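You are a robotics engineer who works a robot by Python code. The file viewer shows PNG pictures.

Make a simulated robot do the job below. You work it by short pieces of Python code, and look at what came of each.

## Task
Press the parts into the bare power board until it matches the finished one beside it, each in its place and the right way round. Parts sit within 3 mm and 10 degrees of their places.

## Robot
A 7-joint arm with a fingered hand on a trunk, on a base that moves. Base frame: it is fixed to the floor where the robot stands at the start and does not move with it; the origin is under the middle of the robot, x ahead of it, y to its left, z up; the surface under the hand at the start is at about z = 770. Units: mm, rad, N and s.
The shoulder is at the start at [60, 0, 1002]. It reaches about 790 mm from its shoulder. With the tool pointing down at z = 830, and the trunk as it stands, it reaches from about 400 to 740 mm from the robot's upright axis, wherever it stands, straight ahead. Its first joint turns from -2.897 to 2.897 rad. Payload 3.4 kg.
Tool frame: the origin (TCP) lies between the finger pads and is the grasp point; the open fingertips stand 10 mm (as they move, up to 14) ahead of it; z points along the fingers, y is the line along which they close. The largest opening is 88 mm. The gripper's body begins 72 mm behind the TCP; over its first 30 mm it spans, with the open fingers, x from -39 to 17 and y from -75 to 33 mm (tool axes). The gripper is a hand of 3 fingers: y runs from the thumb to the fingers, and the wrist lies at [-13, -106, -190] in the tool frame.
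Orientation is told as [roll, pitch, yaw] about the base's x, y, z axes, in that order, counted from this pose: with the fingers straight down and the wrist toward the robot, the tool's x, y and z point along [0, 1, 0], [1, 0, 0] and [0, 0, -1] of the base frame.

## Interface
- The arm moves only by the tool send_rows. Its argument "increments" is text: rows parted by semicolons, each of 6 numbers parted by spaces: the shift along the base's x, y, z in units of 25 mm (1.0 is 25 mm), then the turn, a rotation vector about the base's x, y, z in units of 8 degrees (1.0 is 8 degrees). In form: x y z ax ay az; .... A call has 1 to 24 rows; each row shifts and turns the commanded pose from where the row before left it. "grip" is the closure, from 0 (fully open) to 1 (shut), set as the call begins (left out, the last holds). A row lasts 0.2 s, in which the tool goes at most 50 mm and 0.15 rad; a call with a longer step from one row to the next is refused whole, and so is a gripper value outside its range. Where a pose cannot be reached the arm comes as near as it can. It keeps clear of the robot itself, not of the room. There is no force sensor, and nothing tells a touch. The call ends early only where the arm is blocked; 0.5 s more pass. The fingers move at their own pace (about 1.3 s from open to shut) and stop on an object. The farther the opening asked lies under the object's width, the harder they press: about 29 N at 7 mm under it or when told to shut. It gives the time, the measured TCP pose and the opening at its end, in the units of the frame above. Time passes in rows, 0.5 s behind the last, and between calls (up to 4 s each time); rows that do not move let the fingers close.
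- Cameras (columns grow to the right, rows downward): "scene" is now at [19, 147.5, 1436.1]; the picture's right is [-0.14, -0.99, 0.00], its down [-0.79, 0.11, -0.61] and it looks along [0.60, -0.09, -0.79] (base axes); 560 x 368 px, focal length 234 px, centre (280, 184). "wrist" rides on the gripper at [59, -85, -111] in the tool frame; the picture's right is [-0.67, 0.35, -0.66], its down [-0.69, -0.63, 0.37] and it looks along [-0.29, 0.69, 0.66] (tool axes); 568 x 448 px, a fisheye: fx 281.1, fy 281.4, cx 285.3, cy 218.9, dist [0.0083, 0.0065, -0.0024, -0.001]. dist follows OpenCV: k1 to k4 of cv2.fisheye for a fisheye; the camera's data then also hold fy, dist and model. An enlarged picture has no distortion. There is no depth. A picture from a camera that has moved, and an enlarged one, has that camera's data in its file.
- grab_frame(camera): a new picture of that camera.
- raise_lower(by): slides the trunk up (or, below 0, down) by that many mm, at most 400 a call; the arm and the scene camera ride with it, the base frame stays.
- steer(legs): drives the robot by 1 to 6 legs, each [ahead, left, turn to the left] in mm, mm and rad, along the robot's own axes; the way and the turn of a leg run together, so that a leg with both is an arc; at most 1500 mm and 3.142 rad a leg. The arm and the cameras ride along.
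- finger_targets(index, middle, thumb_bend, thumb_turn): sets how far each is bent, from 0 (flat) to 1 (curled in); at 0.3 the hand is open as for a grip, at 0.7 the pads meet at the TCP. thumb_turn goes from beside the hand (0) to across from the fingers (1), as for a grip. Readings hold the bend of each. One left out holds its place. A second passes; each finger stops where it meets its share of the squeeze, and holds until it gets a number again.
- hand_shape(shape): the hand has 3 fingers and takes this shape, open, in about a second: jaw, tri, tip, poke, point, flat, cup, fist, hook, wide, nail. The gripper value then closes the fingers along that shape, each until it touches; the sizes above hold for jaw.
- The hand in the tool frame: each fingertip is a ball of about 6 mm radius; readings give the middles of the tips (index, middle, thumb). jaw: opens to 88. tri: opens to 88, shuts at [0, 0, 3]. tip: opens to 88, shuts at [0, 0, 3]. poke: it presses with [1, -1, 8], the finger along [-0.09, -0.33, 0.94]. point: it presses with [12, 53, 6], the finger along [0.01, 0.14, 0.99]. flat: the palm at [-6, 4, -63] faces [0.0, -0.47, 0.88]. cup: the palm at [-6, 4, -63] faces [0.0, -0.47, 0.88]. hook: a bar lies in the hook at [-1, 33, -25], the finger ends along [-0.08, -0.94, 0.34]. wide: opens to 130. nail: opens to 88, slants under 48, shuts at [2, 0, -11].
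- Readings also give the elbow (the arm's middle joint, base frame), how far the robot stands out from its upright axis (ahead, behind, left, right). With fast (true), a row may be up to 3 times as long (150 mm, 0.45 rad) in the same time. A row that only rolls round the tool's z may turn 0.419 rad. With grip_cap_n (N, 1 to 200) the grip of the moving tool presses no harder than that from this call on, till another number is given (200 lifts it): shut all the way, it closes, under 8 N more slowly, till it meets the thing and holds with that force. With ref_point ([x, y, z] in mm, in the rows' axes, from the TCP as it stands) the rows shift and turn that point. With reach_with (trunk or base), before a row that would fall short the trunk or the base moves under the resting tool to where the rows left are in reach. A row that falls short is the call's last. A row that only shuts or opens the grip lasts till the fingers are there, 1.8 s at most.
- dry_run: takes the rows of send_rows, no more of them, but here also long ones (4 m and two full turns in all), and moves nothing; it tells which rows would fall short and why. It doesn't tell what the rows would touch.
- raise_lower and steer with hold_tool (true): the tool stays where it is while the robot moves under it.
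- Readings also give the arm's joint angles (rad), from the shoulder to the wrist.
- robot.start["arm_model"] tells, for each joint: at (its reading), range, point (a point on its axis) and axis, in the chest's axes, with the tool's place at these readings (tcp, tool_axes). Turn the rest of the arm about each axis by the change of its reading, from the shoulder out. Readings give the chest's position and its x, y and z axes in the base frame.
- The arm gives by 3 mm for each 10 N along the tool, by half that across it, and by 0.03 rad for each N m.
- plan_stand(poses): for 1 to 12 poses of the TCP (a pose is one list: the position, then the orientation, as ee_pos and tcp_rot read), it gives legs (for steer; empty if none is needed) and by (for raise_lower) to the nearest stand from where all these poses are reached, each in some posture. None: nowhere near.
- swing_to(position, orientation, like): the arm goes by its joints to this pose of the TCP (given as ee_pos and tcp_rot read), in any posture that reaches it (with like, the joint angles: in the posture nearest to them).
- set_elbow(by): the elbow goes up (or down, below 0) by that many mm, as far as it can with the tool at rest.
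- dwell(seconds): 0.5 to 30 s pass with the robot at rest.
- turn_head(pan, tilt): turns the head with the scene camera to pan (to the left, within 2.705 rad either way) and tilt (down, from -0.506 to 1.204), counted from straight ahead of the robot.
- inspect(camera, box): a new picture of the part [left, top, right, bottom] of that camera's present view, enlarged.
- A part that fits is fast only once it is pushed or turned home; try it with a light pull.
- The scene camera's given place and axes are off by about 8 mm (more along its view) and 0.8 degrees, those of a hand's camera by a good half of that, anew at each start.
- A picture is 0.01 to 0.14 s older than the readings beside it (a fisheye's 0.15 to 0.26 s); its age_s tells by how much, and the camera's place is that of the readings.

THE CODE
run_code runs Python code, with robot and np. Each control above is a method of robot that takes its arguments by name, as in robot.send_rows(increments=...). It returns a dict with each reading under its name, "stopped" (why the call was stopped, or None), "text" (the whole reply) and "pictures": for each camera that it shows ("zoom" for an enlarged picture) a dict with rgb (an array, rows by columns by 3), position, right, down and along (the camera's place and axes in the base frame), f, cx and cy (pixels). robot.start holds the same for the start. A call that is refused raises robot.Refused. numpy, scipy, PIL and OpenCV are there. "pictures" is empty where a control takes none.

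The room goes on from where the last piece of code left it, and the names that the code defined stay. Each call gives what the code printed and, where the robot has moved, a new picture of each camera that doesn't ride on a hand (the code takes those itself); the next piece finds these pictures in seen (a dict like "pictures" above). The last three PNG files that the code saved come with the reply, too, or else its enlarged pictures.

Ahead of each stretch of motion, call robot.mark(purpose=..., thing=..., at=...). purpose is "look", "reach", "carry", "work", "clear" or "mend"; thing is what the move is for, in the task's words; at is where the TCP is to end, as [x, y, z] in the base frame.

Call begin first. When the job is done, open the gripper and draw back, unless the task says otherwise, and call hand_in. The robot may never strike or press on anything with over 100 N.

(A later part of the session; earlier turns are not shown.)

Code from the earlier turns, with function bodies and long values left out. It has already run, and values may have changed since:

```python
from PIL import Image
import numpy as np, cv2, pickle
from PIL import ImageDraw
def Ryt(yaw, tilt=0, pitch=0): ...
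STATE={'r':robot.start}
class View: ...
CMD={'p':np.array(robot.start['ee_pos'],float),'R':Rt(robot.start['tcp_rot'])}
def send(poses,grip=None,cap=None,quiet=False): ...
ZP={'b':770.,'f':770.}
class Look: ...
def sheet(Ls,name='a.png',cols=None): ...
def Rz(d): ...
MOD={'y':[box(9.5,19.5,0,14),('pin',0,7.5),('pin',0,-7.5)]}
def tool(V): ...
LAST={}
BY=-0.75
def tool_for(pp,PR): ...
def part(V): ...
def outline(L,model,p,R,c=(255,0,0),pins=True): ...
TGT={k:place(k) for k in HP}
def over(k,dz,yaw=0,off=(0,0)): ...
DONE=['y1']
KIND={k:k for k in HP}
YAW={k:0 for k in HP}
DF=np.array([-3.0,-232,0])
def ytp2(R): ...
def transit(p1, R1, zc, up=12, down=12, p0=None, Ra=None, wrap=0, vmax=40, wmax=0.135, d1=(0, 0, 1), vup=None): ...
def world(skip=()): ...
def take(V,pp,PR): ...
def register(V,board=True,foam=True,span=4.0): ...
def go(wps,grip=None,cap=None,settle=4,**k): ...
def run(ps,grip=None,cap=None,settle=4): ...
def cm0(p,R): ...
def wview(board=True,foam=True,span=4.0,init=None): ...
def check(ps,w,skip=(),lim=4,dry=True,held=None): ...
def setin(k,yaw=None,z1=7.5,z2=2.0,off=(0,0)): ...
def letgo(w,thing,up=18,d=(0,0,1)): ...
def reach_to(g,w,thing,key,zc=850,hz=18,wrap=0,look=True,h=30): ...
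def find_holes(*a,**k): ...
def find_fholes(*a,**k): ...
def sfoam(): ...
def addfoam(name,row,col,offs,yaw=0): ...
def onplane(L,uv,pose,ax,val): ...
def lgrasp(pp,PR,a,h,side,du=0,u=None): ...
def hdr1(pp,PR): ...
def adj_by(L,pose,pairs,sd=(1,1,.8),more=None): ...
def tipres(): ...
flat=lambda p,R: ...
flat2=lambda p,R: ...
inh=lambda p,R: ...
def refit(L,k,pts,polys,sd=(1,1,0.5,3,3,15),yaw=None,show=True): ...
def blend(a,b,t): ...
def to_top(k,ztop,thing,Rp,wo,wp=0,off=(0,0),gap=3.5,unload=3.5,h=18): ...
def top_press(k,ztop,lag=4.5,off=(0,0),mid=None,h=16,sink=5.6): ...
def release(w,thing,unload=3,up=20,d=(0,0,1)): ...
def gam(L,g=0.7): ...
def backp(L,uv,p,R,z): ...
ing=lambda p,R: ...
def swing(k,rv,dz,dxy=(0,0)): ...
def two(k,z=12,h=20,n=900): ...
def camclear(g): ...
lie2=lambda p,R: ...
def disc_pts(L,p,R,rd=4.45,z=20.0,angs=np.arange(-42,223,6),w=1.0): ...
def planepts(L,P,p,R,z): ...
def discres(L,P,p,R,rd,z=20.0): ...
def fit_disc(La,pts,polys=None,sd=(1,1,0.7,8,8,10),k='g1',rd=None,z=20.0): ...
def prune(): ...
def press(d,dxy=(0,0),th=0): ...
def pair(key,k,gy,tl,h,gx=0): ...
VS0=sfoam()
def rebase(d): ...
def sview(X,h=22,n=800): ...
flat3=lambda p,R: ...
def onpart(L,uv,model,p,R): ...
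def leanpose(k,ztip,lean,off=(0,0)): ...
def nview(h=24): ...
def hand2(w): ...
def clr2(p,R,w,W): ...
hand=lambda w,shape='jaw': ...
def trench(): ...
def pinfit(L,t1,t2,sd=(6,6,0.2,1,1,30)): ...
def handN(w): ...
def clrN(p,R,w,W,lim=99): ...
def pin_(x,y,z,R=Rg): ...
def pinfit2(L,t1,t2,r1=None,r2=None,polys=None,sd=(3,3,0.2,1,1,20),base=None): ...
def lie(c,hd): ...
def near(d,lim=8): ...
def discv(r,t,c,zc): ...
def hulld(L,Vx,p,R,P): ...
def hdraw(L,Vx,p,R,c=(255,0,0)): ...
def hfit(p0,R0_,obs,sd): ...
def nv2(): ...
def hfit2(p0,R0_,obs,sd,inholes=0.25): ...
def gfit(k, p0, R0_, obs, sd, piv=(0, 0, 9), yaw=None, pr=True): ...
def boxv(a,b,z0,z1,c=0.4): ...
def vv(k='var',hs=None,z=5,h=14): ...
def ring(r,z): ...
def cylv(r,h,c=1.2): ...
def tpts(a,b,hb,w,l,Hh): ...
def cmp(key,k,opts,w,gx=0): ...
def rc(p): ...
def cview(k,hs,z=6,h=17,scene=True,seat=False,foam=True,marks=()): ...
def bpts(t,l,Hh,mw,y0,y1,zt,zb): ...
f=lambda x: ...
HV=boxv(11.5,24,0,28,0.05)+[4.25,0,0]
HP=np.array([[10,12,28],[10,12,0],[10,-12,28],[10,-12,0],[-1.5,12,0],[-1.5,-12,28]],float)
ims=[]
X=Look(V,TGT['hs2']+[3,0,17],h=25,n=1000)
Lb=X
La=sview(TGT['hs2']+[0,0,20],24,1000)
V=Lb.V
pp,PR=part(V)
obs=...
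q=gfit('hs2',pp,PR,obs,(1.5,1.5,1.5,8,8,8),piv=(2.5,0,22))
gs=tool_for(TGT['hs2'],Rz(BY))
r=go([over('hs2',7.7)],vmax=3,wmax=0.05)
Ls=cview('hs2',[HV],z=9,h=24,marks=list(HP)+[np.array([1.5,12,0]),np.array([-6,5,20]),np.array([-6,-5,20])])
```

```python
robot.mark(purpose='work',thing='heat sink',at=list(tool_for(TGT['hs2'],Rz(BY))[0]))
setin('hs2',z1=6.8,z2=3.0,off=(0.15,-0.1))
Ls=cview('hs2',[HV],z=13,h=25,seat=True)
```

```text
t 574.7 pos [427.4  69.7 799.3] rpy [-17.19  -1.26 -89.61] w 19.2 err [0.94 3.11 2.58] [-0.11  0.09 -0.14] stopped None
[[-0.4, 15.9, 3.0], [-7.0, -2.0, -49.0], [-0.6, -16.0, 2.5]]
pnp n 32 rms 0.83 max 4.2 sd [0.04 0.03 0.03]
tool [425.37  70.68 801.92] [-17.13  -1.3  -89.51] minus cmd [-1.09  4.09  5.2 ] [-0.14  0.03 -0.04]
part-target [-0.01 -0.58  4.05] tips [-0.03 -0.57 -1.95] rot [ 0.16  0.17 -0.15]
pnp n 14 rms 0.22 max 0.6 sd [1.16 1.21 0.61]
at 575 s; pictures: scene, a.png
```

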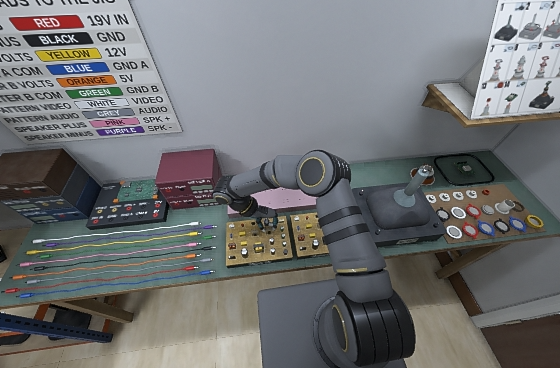

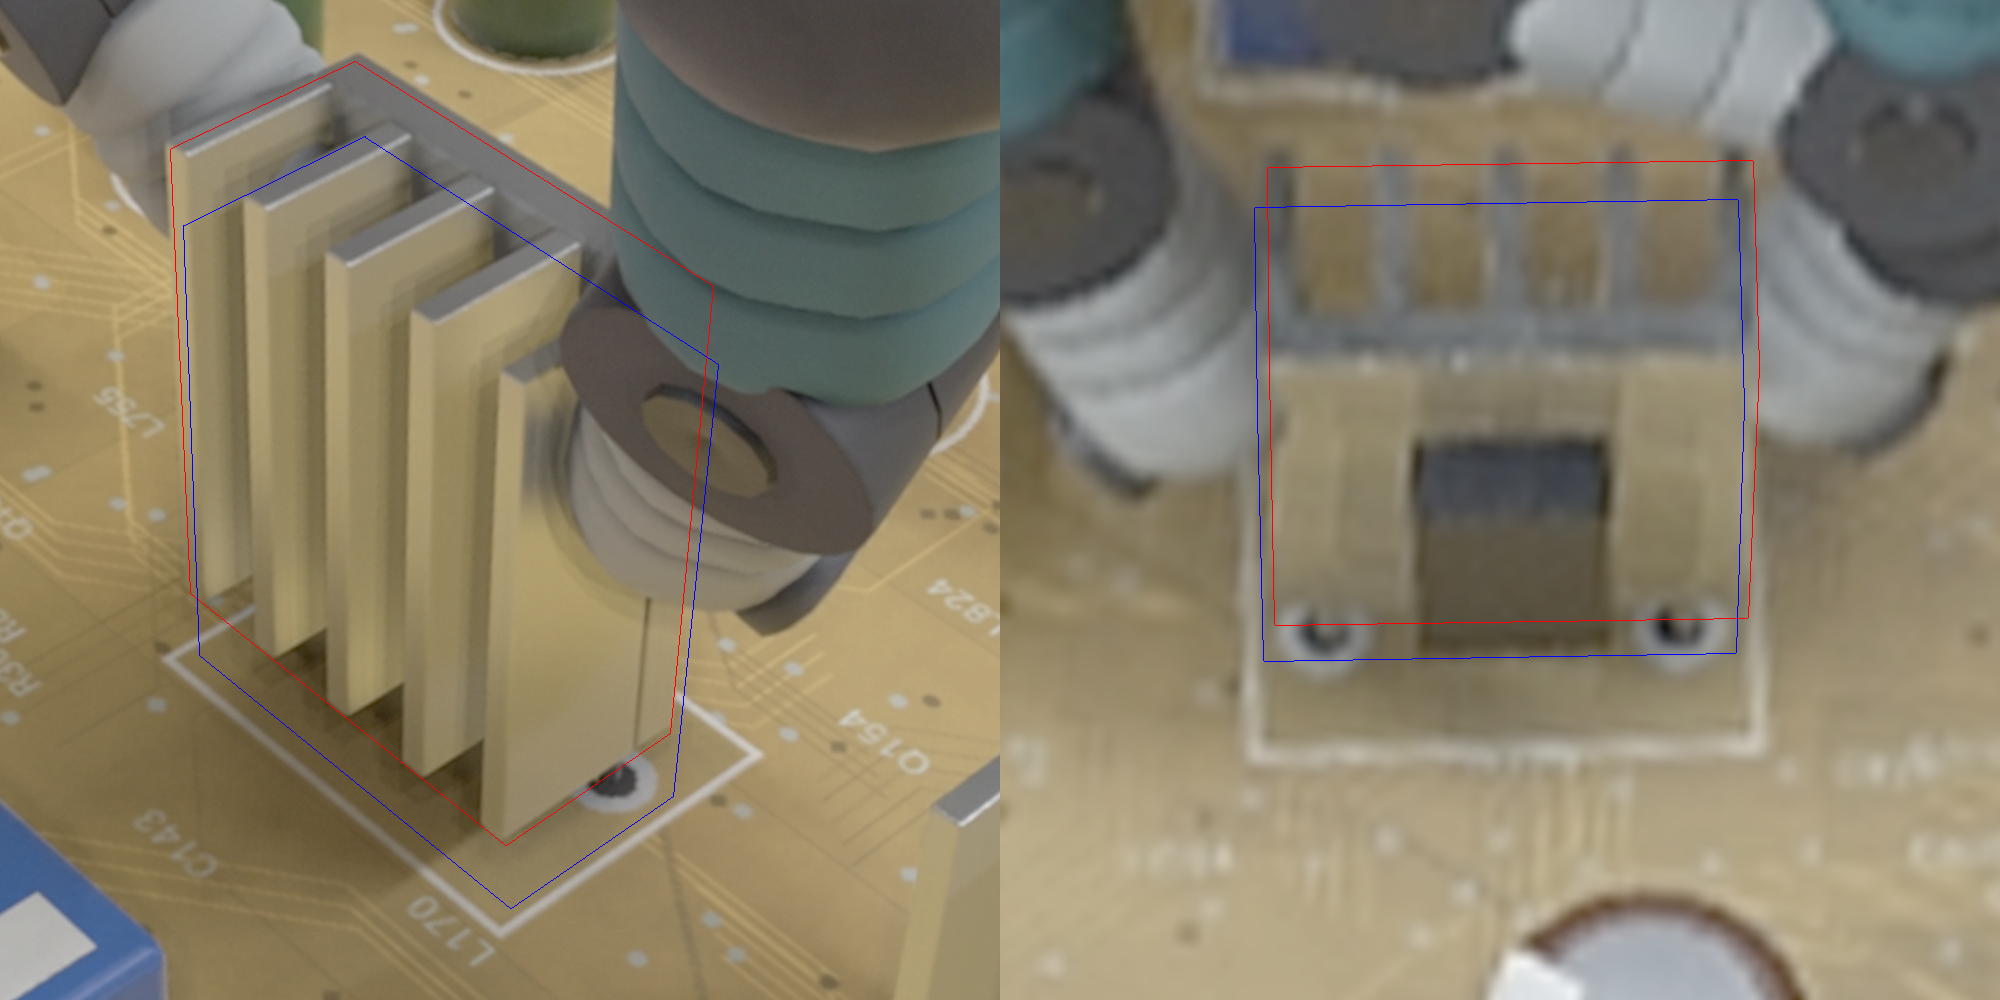

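```python
r=go([(CMD['p']+[-0.3,0.6,-7.0],CMD['R'])],vmax=2,cap=19); print(r['fingertips'])
Ls=cview('hs2',[HV],z=13,h=25,seat=True)
```

```text
t 576.6 pos [426.9  70.2 793.1] rpy [-17.19  -1.26 -89.55] w 18.4 err [0.74 3.01 3.38] [-0.11  0.09 -0.08] stopped None
[[0.4, 15.7, 2.8], [-7.0, -2.0, -49.0], [0.4, -14.6, 1.3]]
pnp n 30 rms 0.71 max 2.7 sd [0.05 0.03 0.04]
tool [425.12  71.31 796.09] [-17.1   -1.38 -89.54] minus cmd [-1.05  4.12  6.38] [-0.23 -0.   -0.07]
part-target [-0.26  0.01 -1.77] tips [-0.27  0.02 -7.77] rot [ 0.08  0.14 -0.17]
pnp n 8 rms 0.10 max 0.3 sd [1.38 1.38 0.98]
at 577 s; pictures: scene, a.png
```

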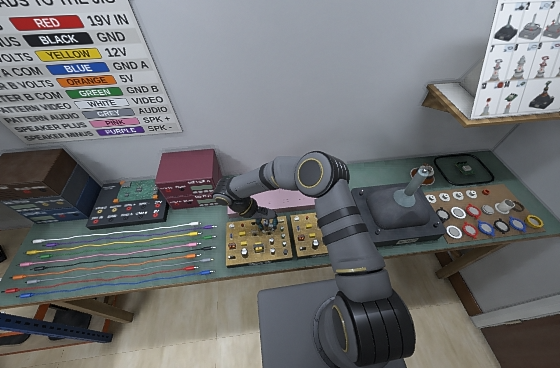

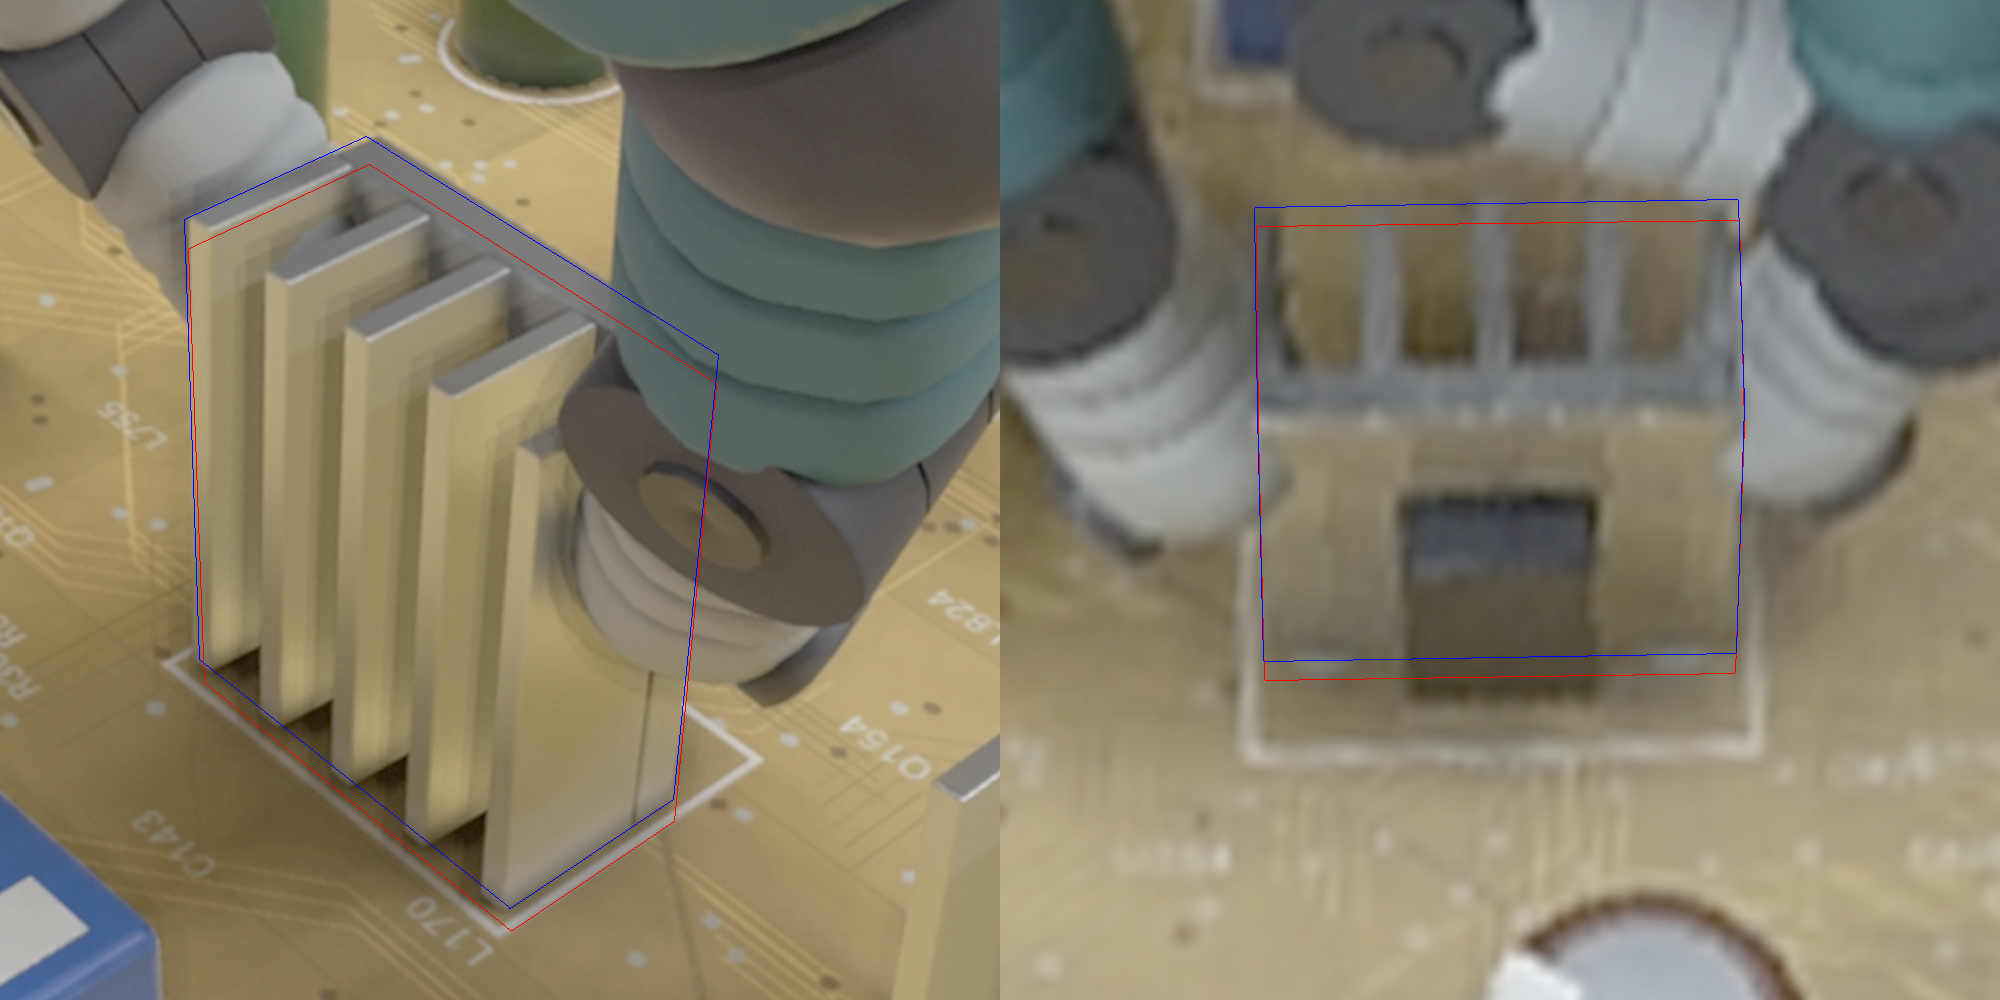

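```python
r=go([(CMD['p']+[0,0,-1.7],CMD['R'])],vmax=2,settle=3); print(r['fingertips'])
Ls=cview('hs2',[HV],z=13,h=25,seat=True)
```

```text
t 577.9 pos [427.8  69.8 793. ] rpy [-17.07  -1.26 -89.73] w 18.4 err [1.64 2.61 4.98] [-0.11 -0.03 -0.25] stopped None
[[0.4, 15.7, 2.8], [-7.0, -2.0, -49.0], [0.4, -14.6, 1.3]]
pnp n 30 rms 0.78 max 3.3 sd [0.05 0.03 0.04]
tool [425.72  71.23 795.5 ] [-17.1   -1.4  -89.58] minus cmd [-0.44  4.04  7.49] [-0.25 -0.01 -0.11]
part-target [ 0.34 -0.08 -2.36] tips [ 0.33 -0.07 -8.36] rot [ 0.06  0.14 -0.21]
pnp n 8 rms 0.13 max 0.3 sd [1.38 1.38 0.99]
at 578 s; pictures: scene, a.png
```

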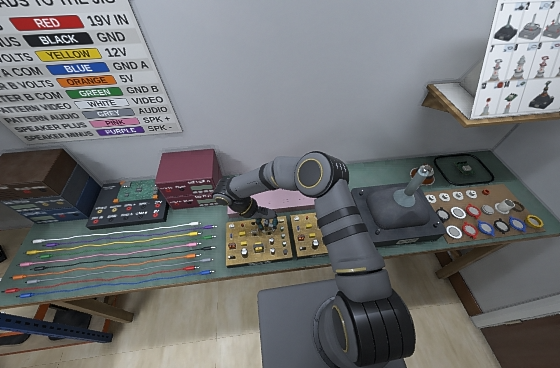

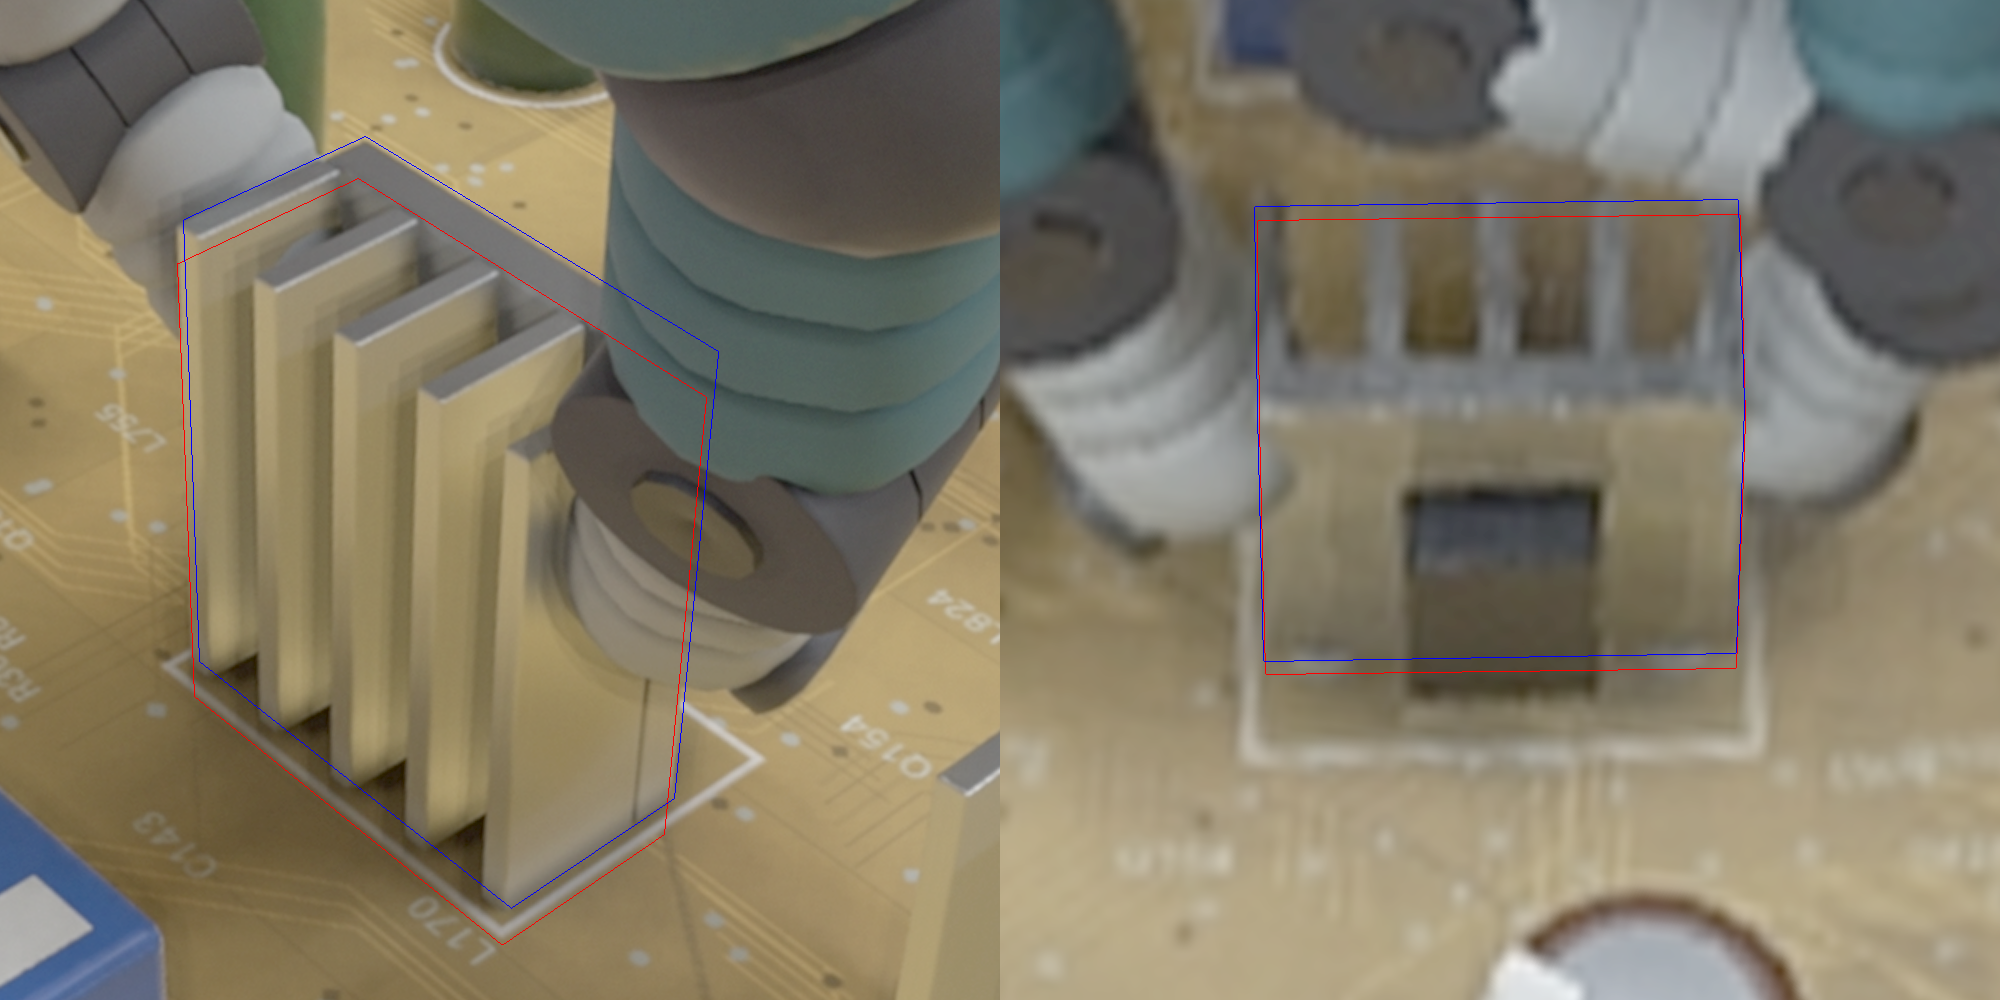

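```python
DONE.append('hs2'); prune()
release(27,'heat sink',unload=3.5,up=18)
pe=np.array([560,40,900.]); Re=Ryt(-80,-10)
ps=transit(*cm0(pe,Re),900,up=25,down=0.5,vup=14)
if check(ps,40,lim=4):
    robot.mark(purpose='clear',thing='hand, away from the finished board',at=list(pe))
    send(ps[:3],quiet=True); r=run(ps[3:],grip=0); print(r['fingertips'])
def zoom(cam,box,name,scale=1):
    z=robot.inspect(camera=cam,box=box)['pictures']['zoom']['rgb']; I=Image.fromarray(z); I=I.resize((int(I.width*scale),int(I.height*scale)),Image.LANCZOS); I.save(name); return I
zoom('scene',[220,205,370,275],'b.png',2)
a=robot.grab_frame(camera='wrist')['pictures']['wrist']['rgb']; Image.fromarray(a).resize((1136,896),Image.LANCZOS).save('c.png')
```

```text
8 rows; near: {}
every row is in reach
t 582.8 pos [563.1  40.4 899.9] rpy [ -9.97  -0.06 -80.1 ] w 82.3 err [1.93 1.97 2.67] [-0.05 -0.04 -0.1 ] stopped None
[[0.9, 49.3, 1.6], [-8.4, -2.8, -40.0], [0.5, -50.0, 0.8]]
at 583 s; pictures: scene, b.png, c.png
```

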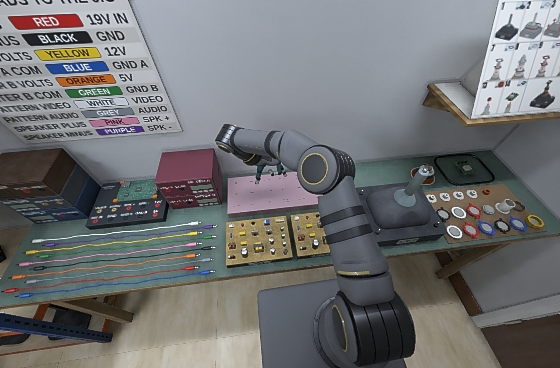

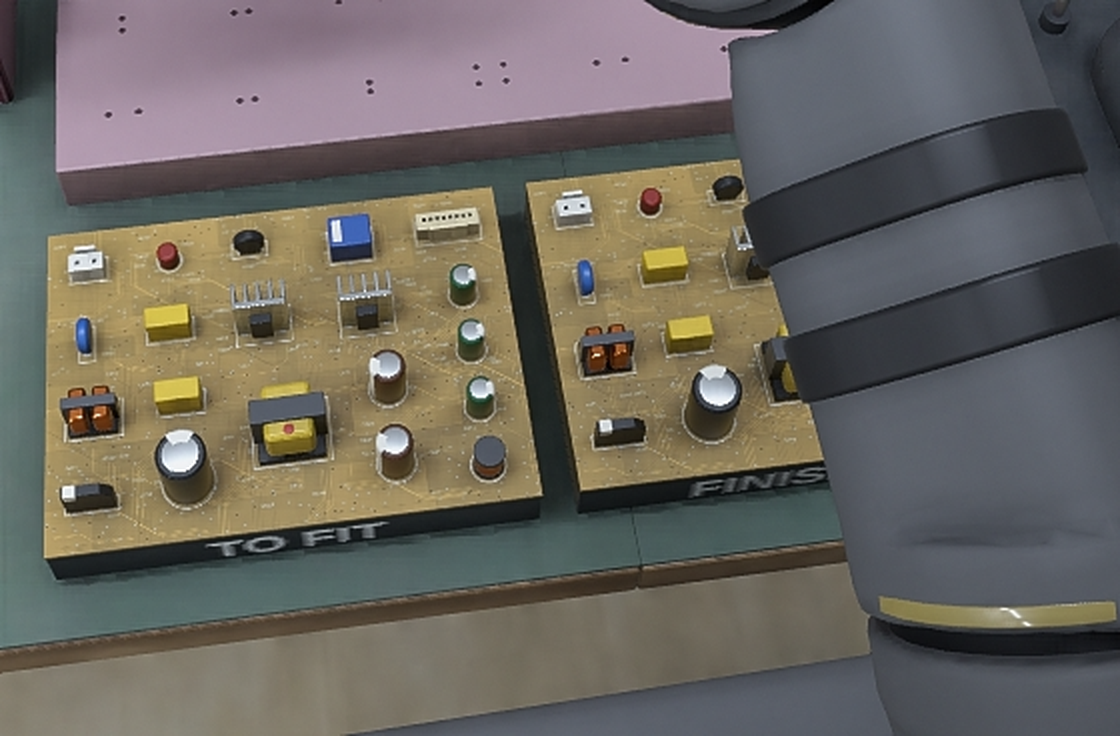

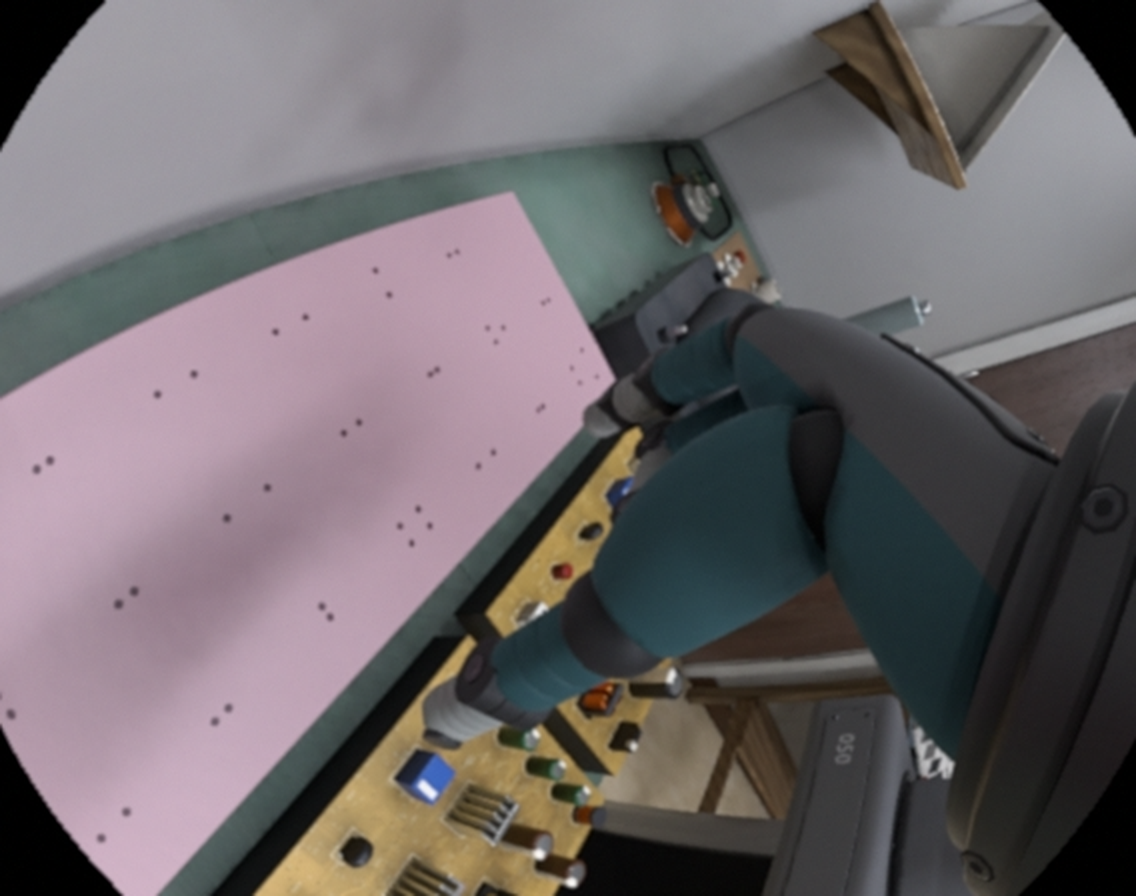

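```python
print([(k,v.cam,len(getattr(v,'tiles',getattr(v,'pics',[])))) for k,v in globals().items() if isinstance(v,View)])
print([a for a in dir(LAST['V']) if not a.startswith('_')])
print(DF, len(DONE))
VS=View('scene'); VS.cover((525,680),(-215,200),ZP['f'],(2,4)); VS.cover((325,485),(-5,215),ZP['b'],(2,2)); register(VS)
ks=['white','fuse','ntc','relay','hdr','var','y1','hs1','hs2','g1','choke','y2','trafo','br1','g2','bridge','big','br2','g3','drum']
Ls=[]
for k in ks:
    X=Look(VS,TGT[k]+[0,0,11],h=23,n=400); X.im=gam(X,0.75); X.d=ImageDraw.Draw(X.im); outline(X,MOD[KIND[k]],TGT[k],Rz(BY+YAW[k]),(0,0,255),False); X.d.text((5,5),k,fill=(255,0,0)); Ls.append(X)
sheet(Ls,'a.png',cols=5)
```

```text
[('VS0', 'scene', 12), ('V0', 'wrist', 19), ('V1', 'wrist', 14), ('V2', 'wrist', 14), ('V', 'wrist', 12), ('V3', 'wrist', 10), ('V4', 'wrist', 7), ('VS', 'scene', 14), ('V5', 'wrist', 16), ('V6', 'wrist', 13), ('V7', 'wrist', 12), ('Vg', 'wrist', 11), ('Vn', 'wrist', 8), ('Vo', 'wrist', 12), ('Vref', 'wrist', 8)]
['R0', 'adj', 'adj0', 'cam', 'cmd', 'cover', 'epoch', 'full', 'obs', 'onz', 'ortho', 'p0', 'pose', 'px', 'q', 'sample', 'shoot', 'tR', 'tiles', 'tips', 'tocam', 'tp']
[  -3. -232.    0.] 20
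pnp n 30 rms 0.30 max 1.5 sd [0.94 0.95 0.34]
at 583 s; pictures: a.png
```

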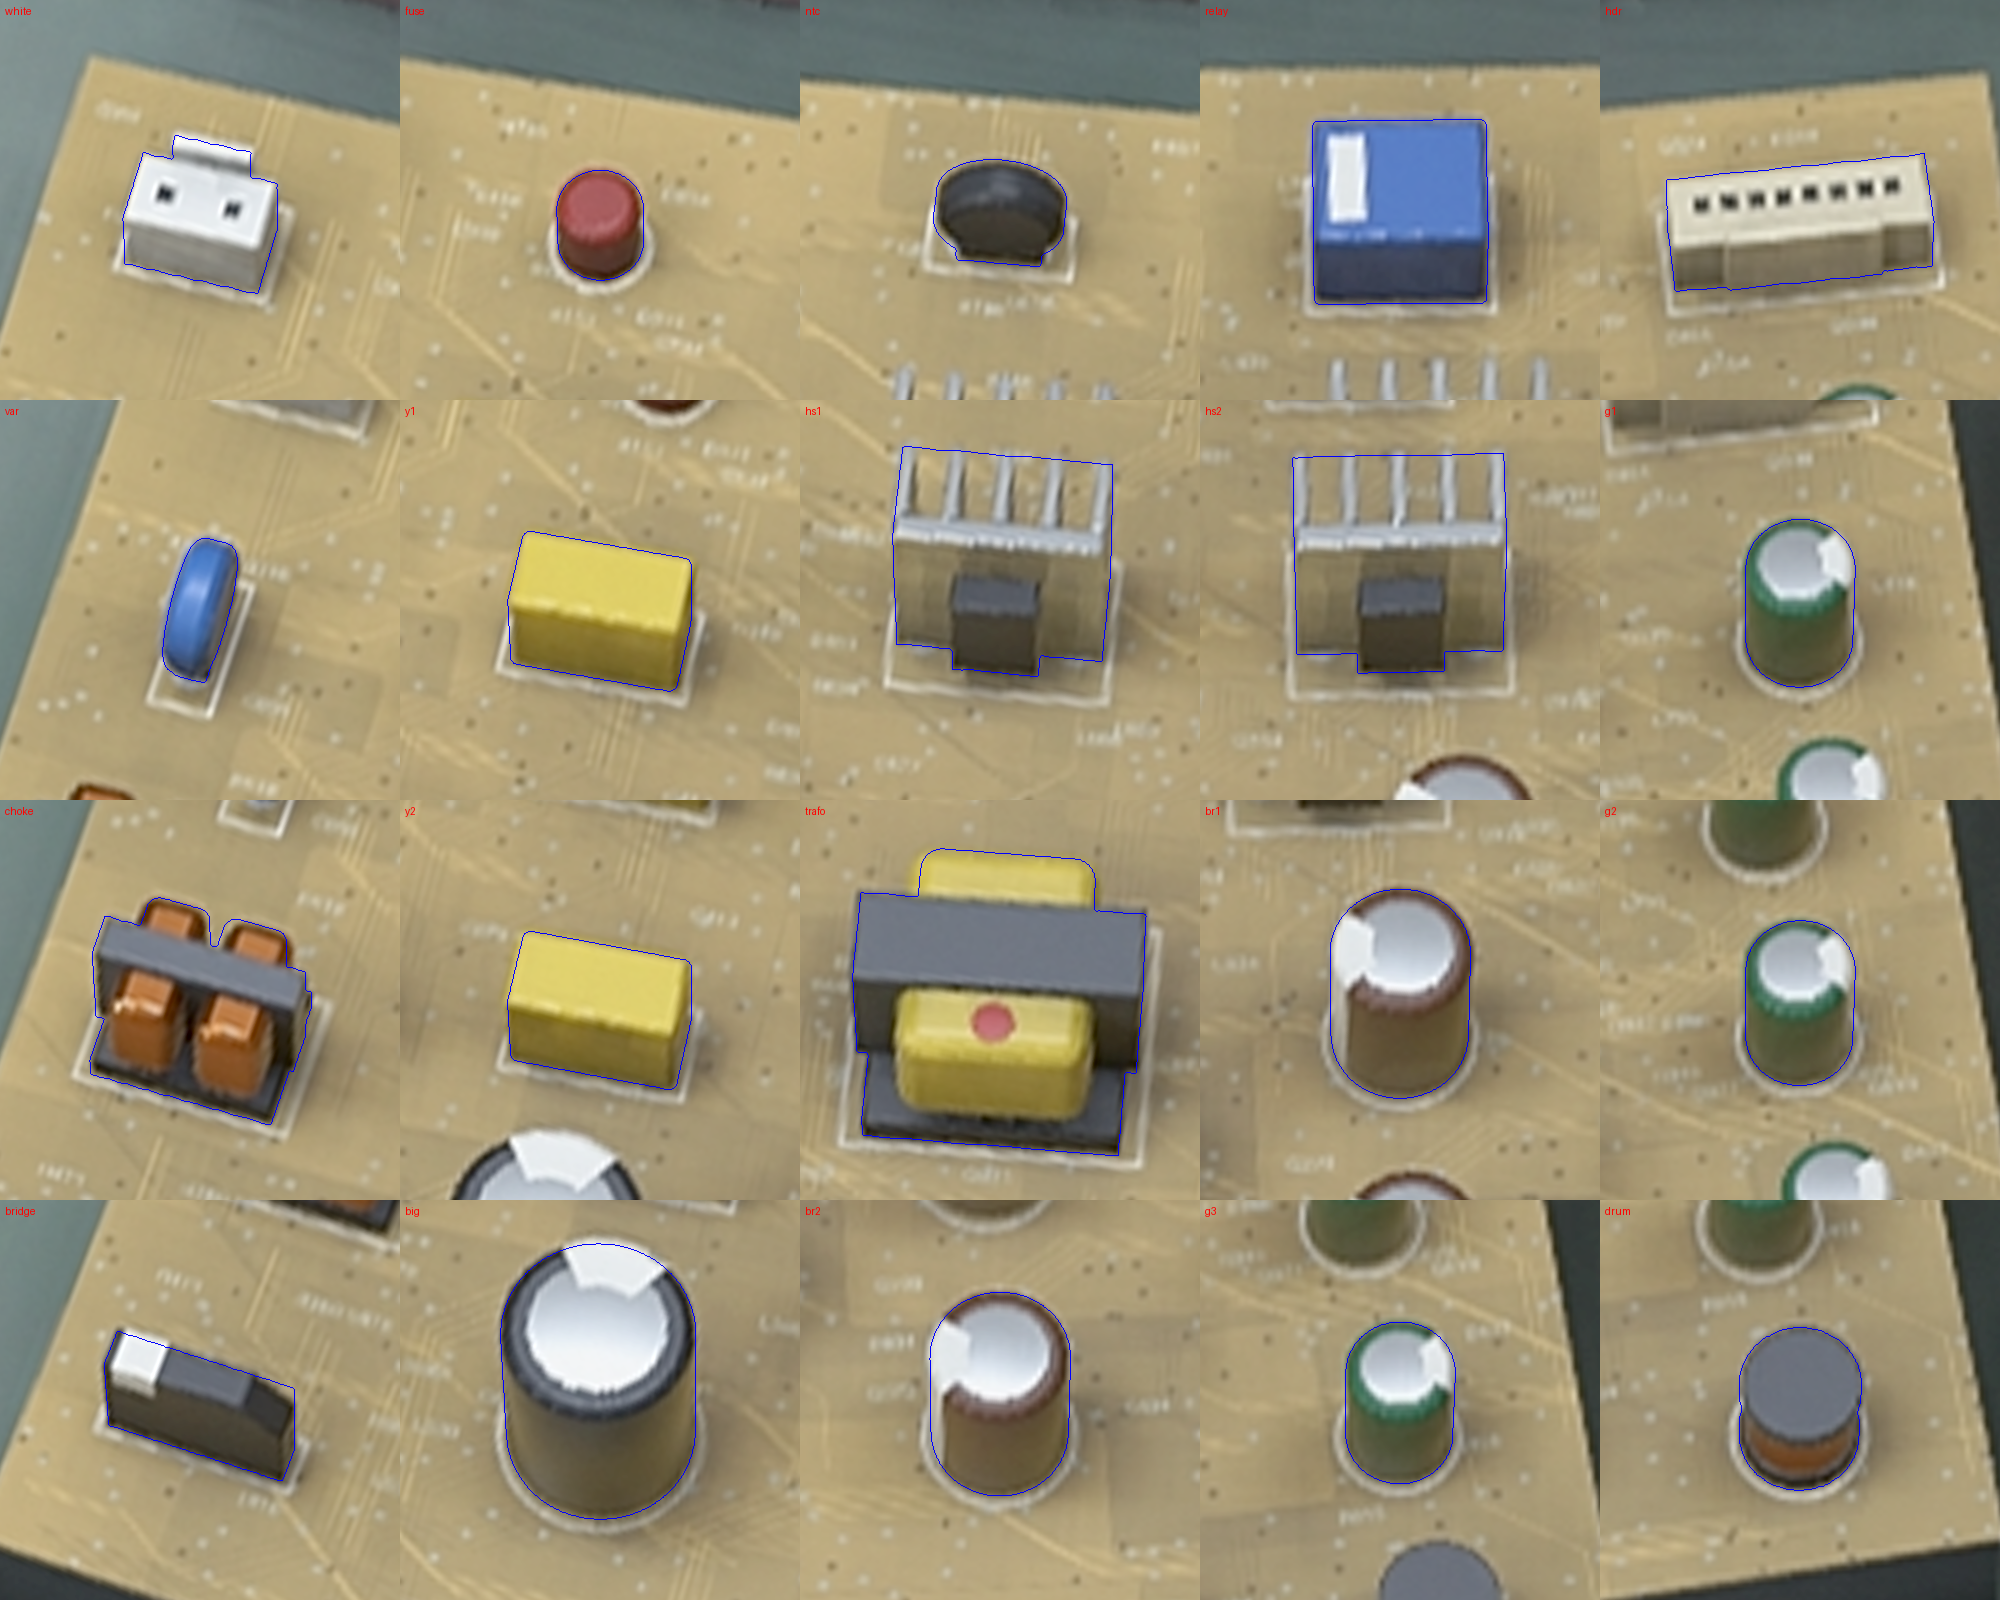

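```python
Ls=[]
for k in ks:
    X=Look(VS0,TGT[k]+DF+[0,0,11],h=23,n=400); X.im=gam(X,0.75); X.d=ImageDraw.Draw(X.im); X.d.text((5,5),k,fill=(255,0,0)); Ls.append(X)
sheet(Ls,'b.png',cols=5)
zoom('scene',[0,130,280,310],'c.png',2)
I=Image.fromarray(robot.start['pictures']['scene']['rgb']).resize((1680,1104),Image.LANCZOS); I.save('d.png')
```

```text
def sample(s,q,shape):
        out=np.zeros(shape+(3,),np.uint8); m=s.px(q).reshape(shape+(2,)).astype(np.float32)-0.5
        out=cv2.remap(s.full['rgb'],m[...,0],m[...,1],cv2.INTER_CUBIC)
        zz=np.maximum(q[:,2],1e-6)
at 583 s; pictures: b.png, c.png, d.png
```

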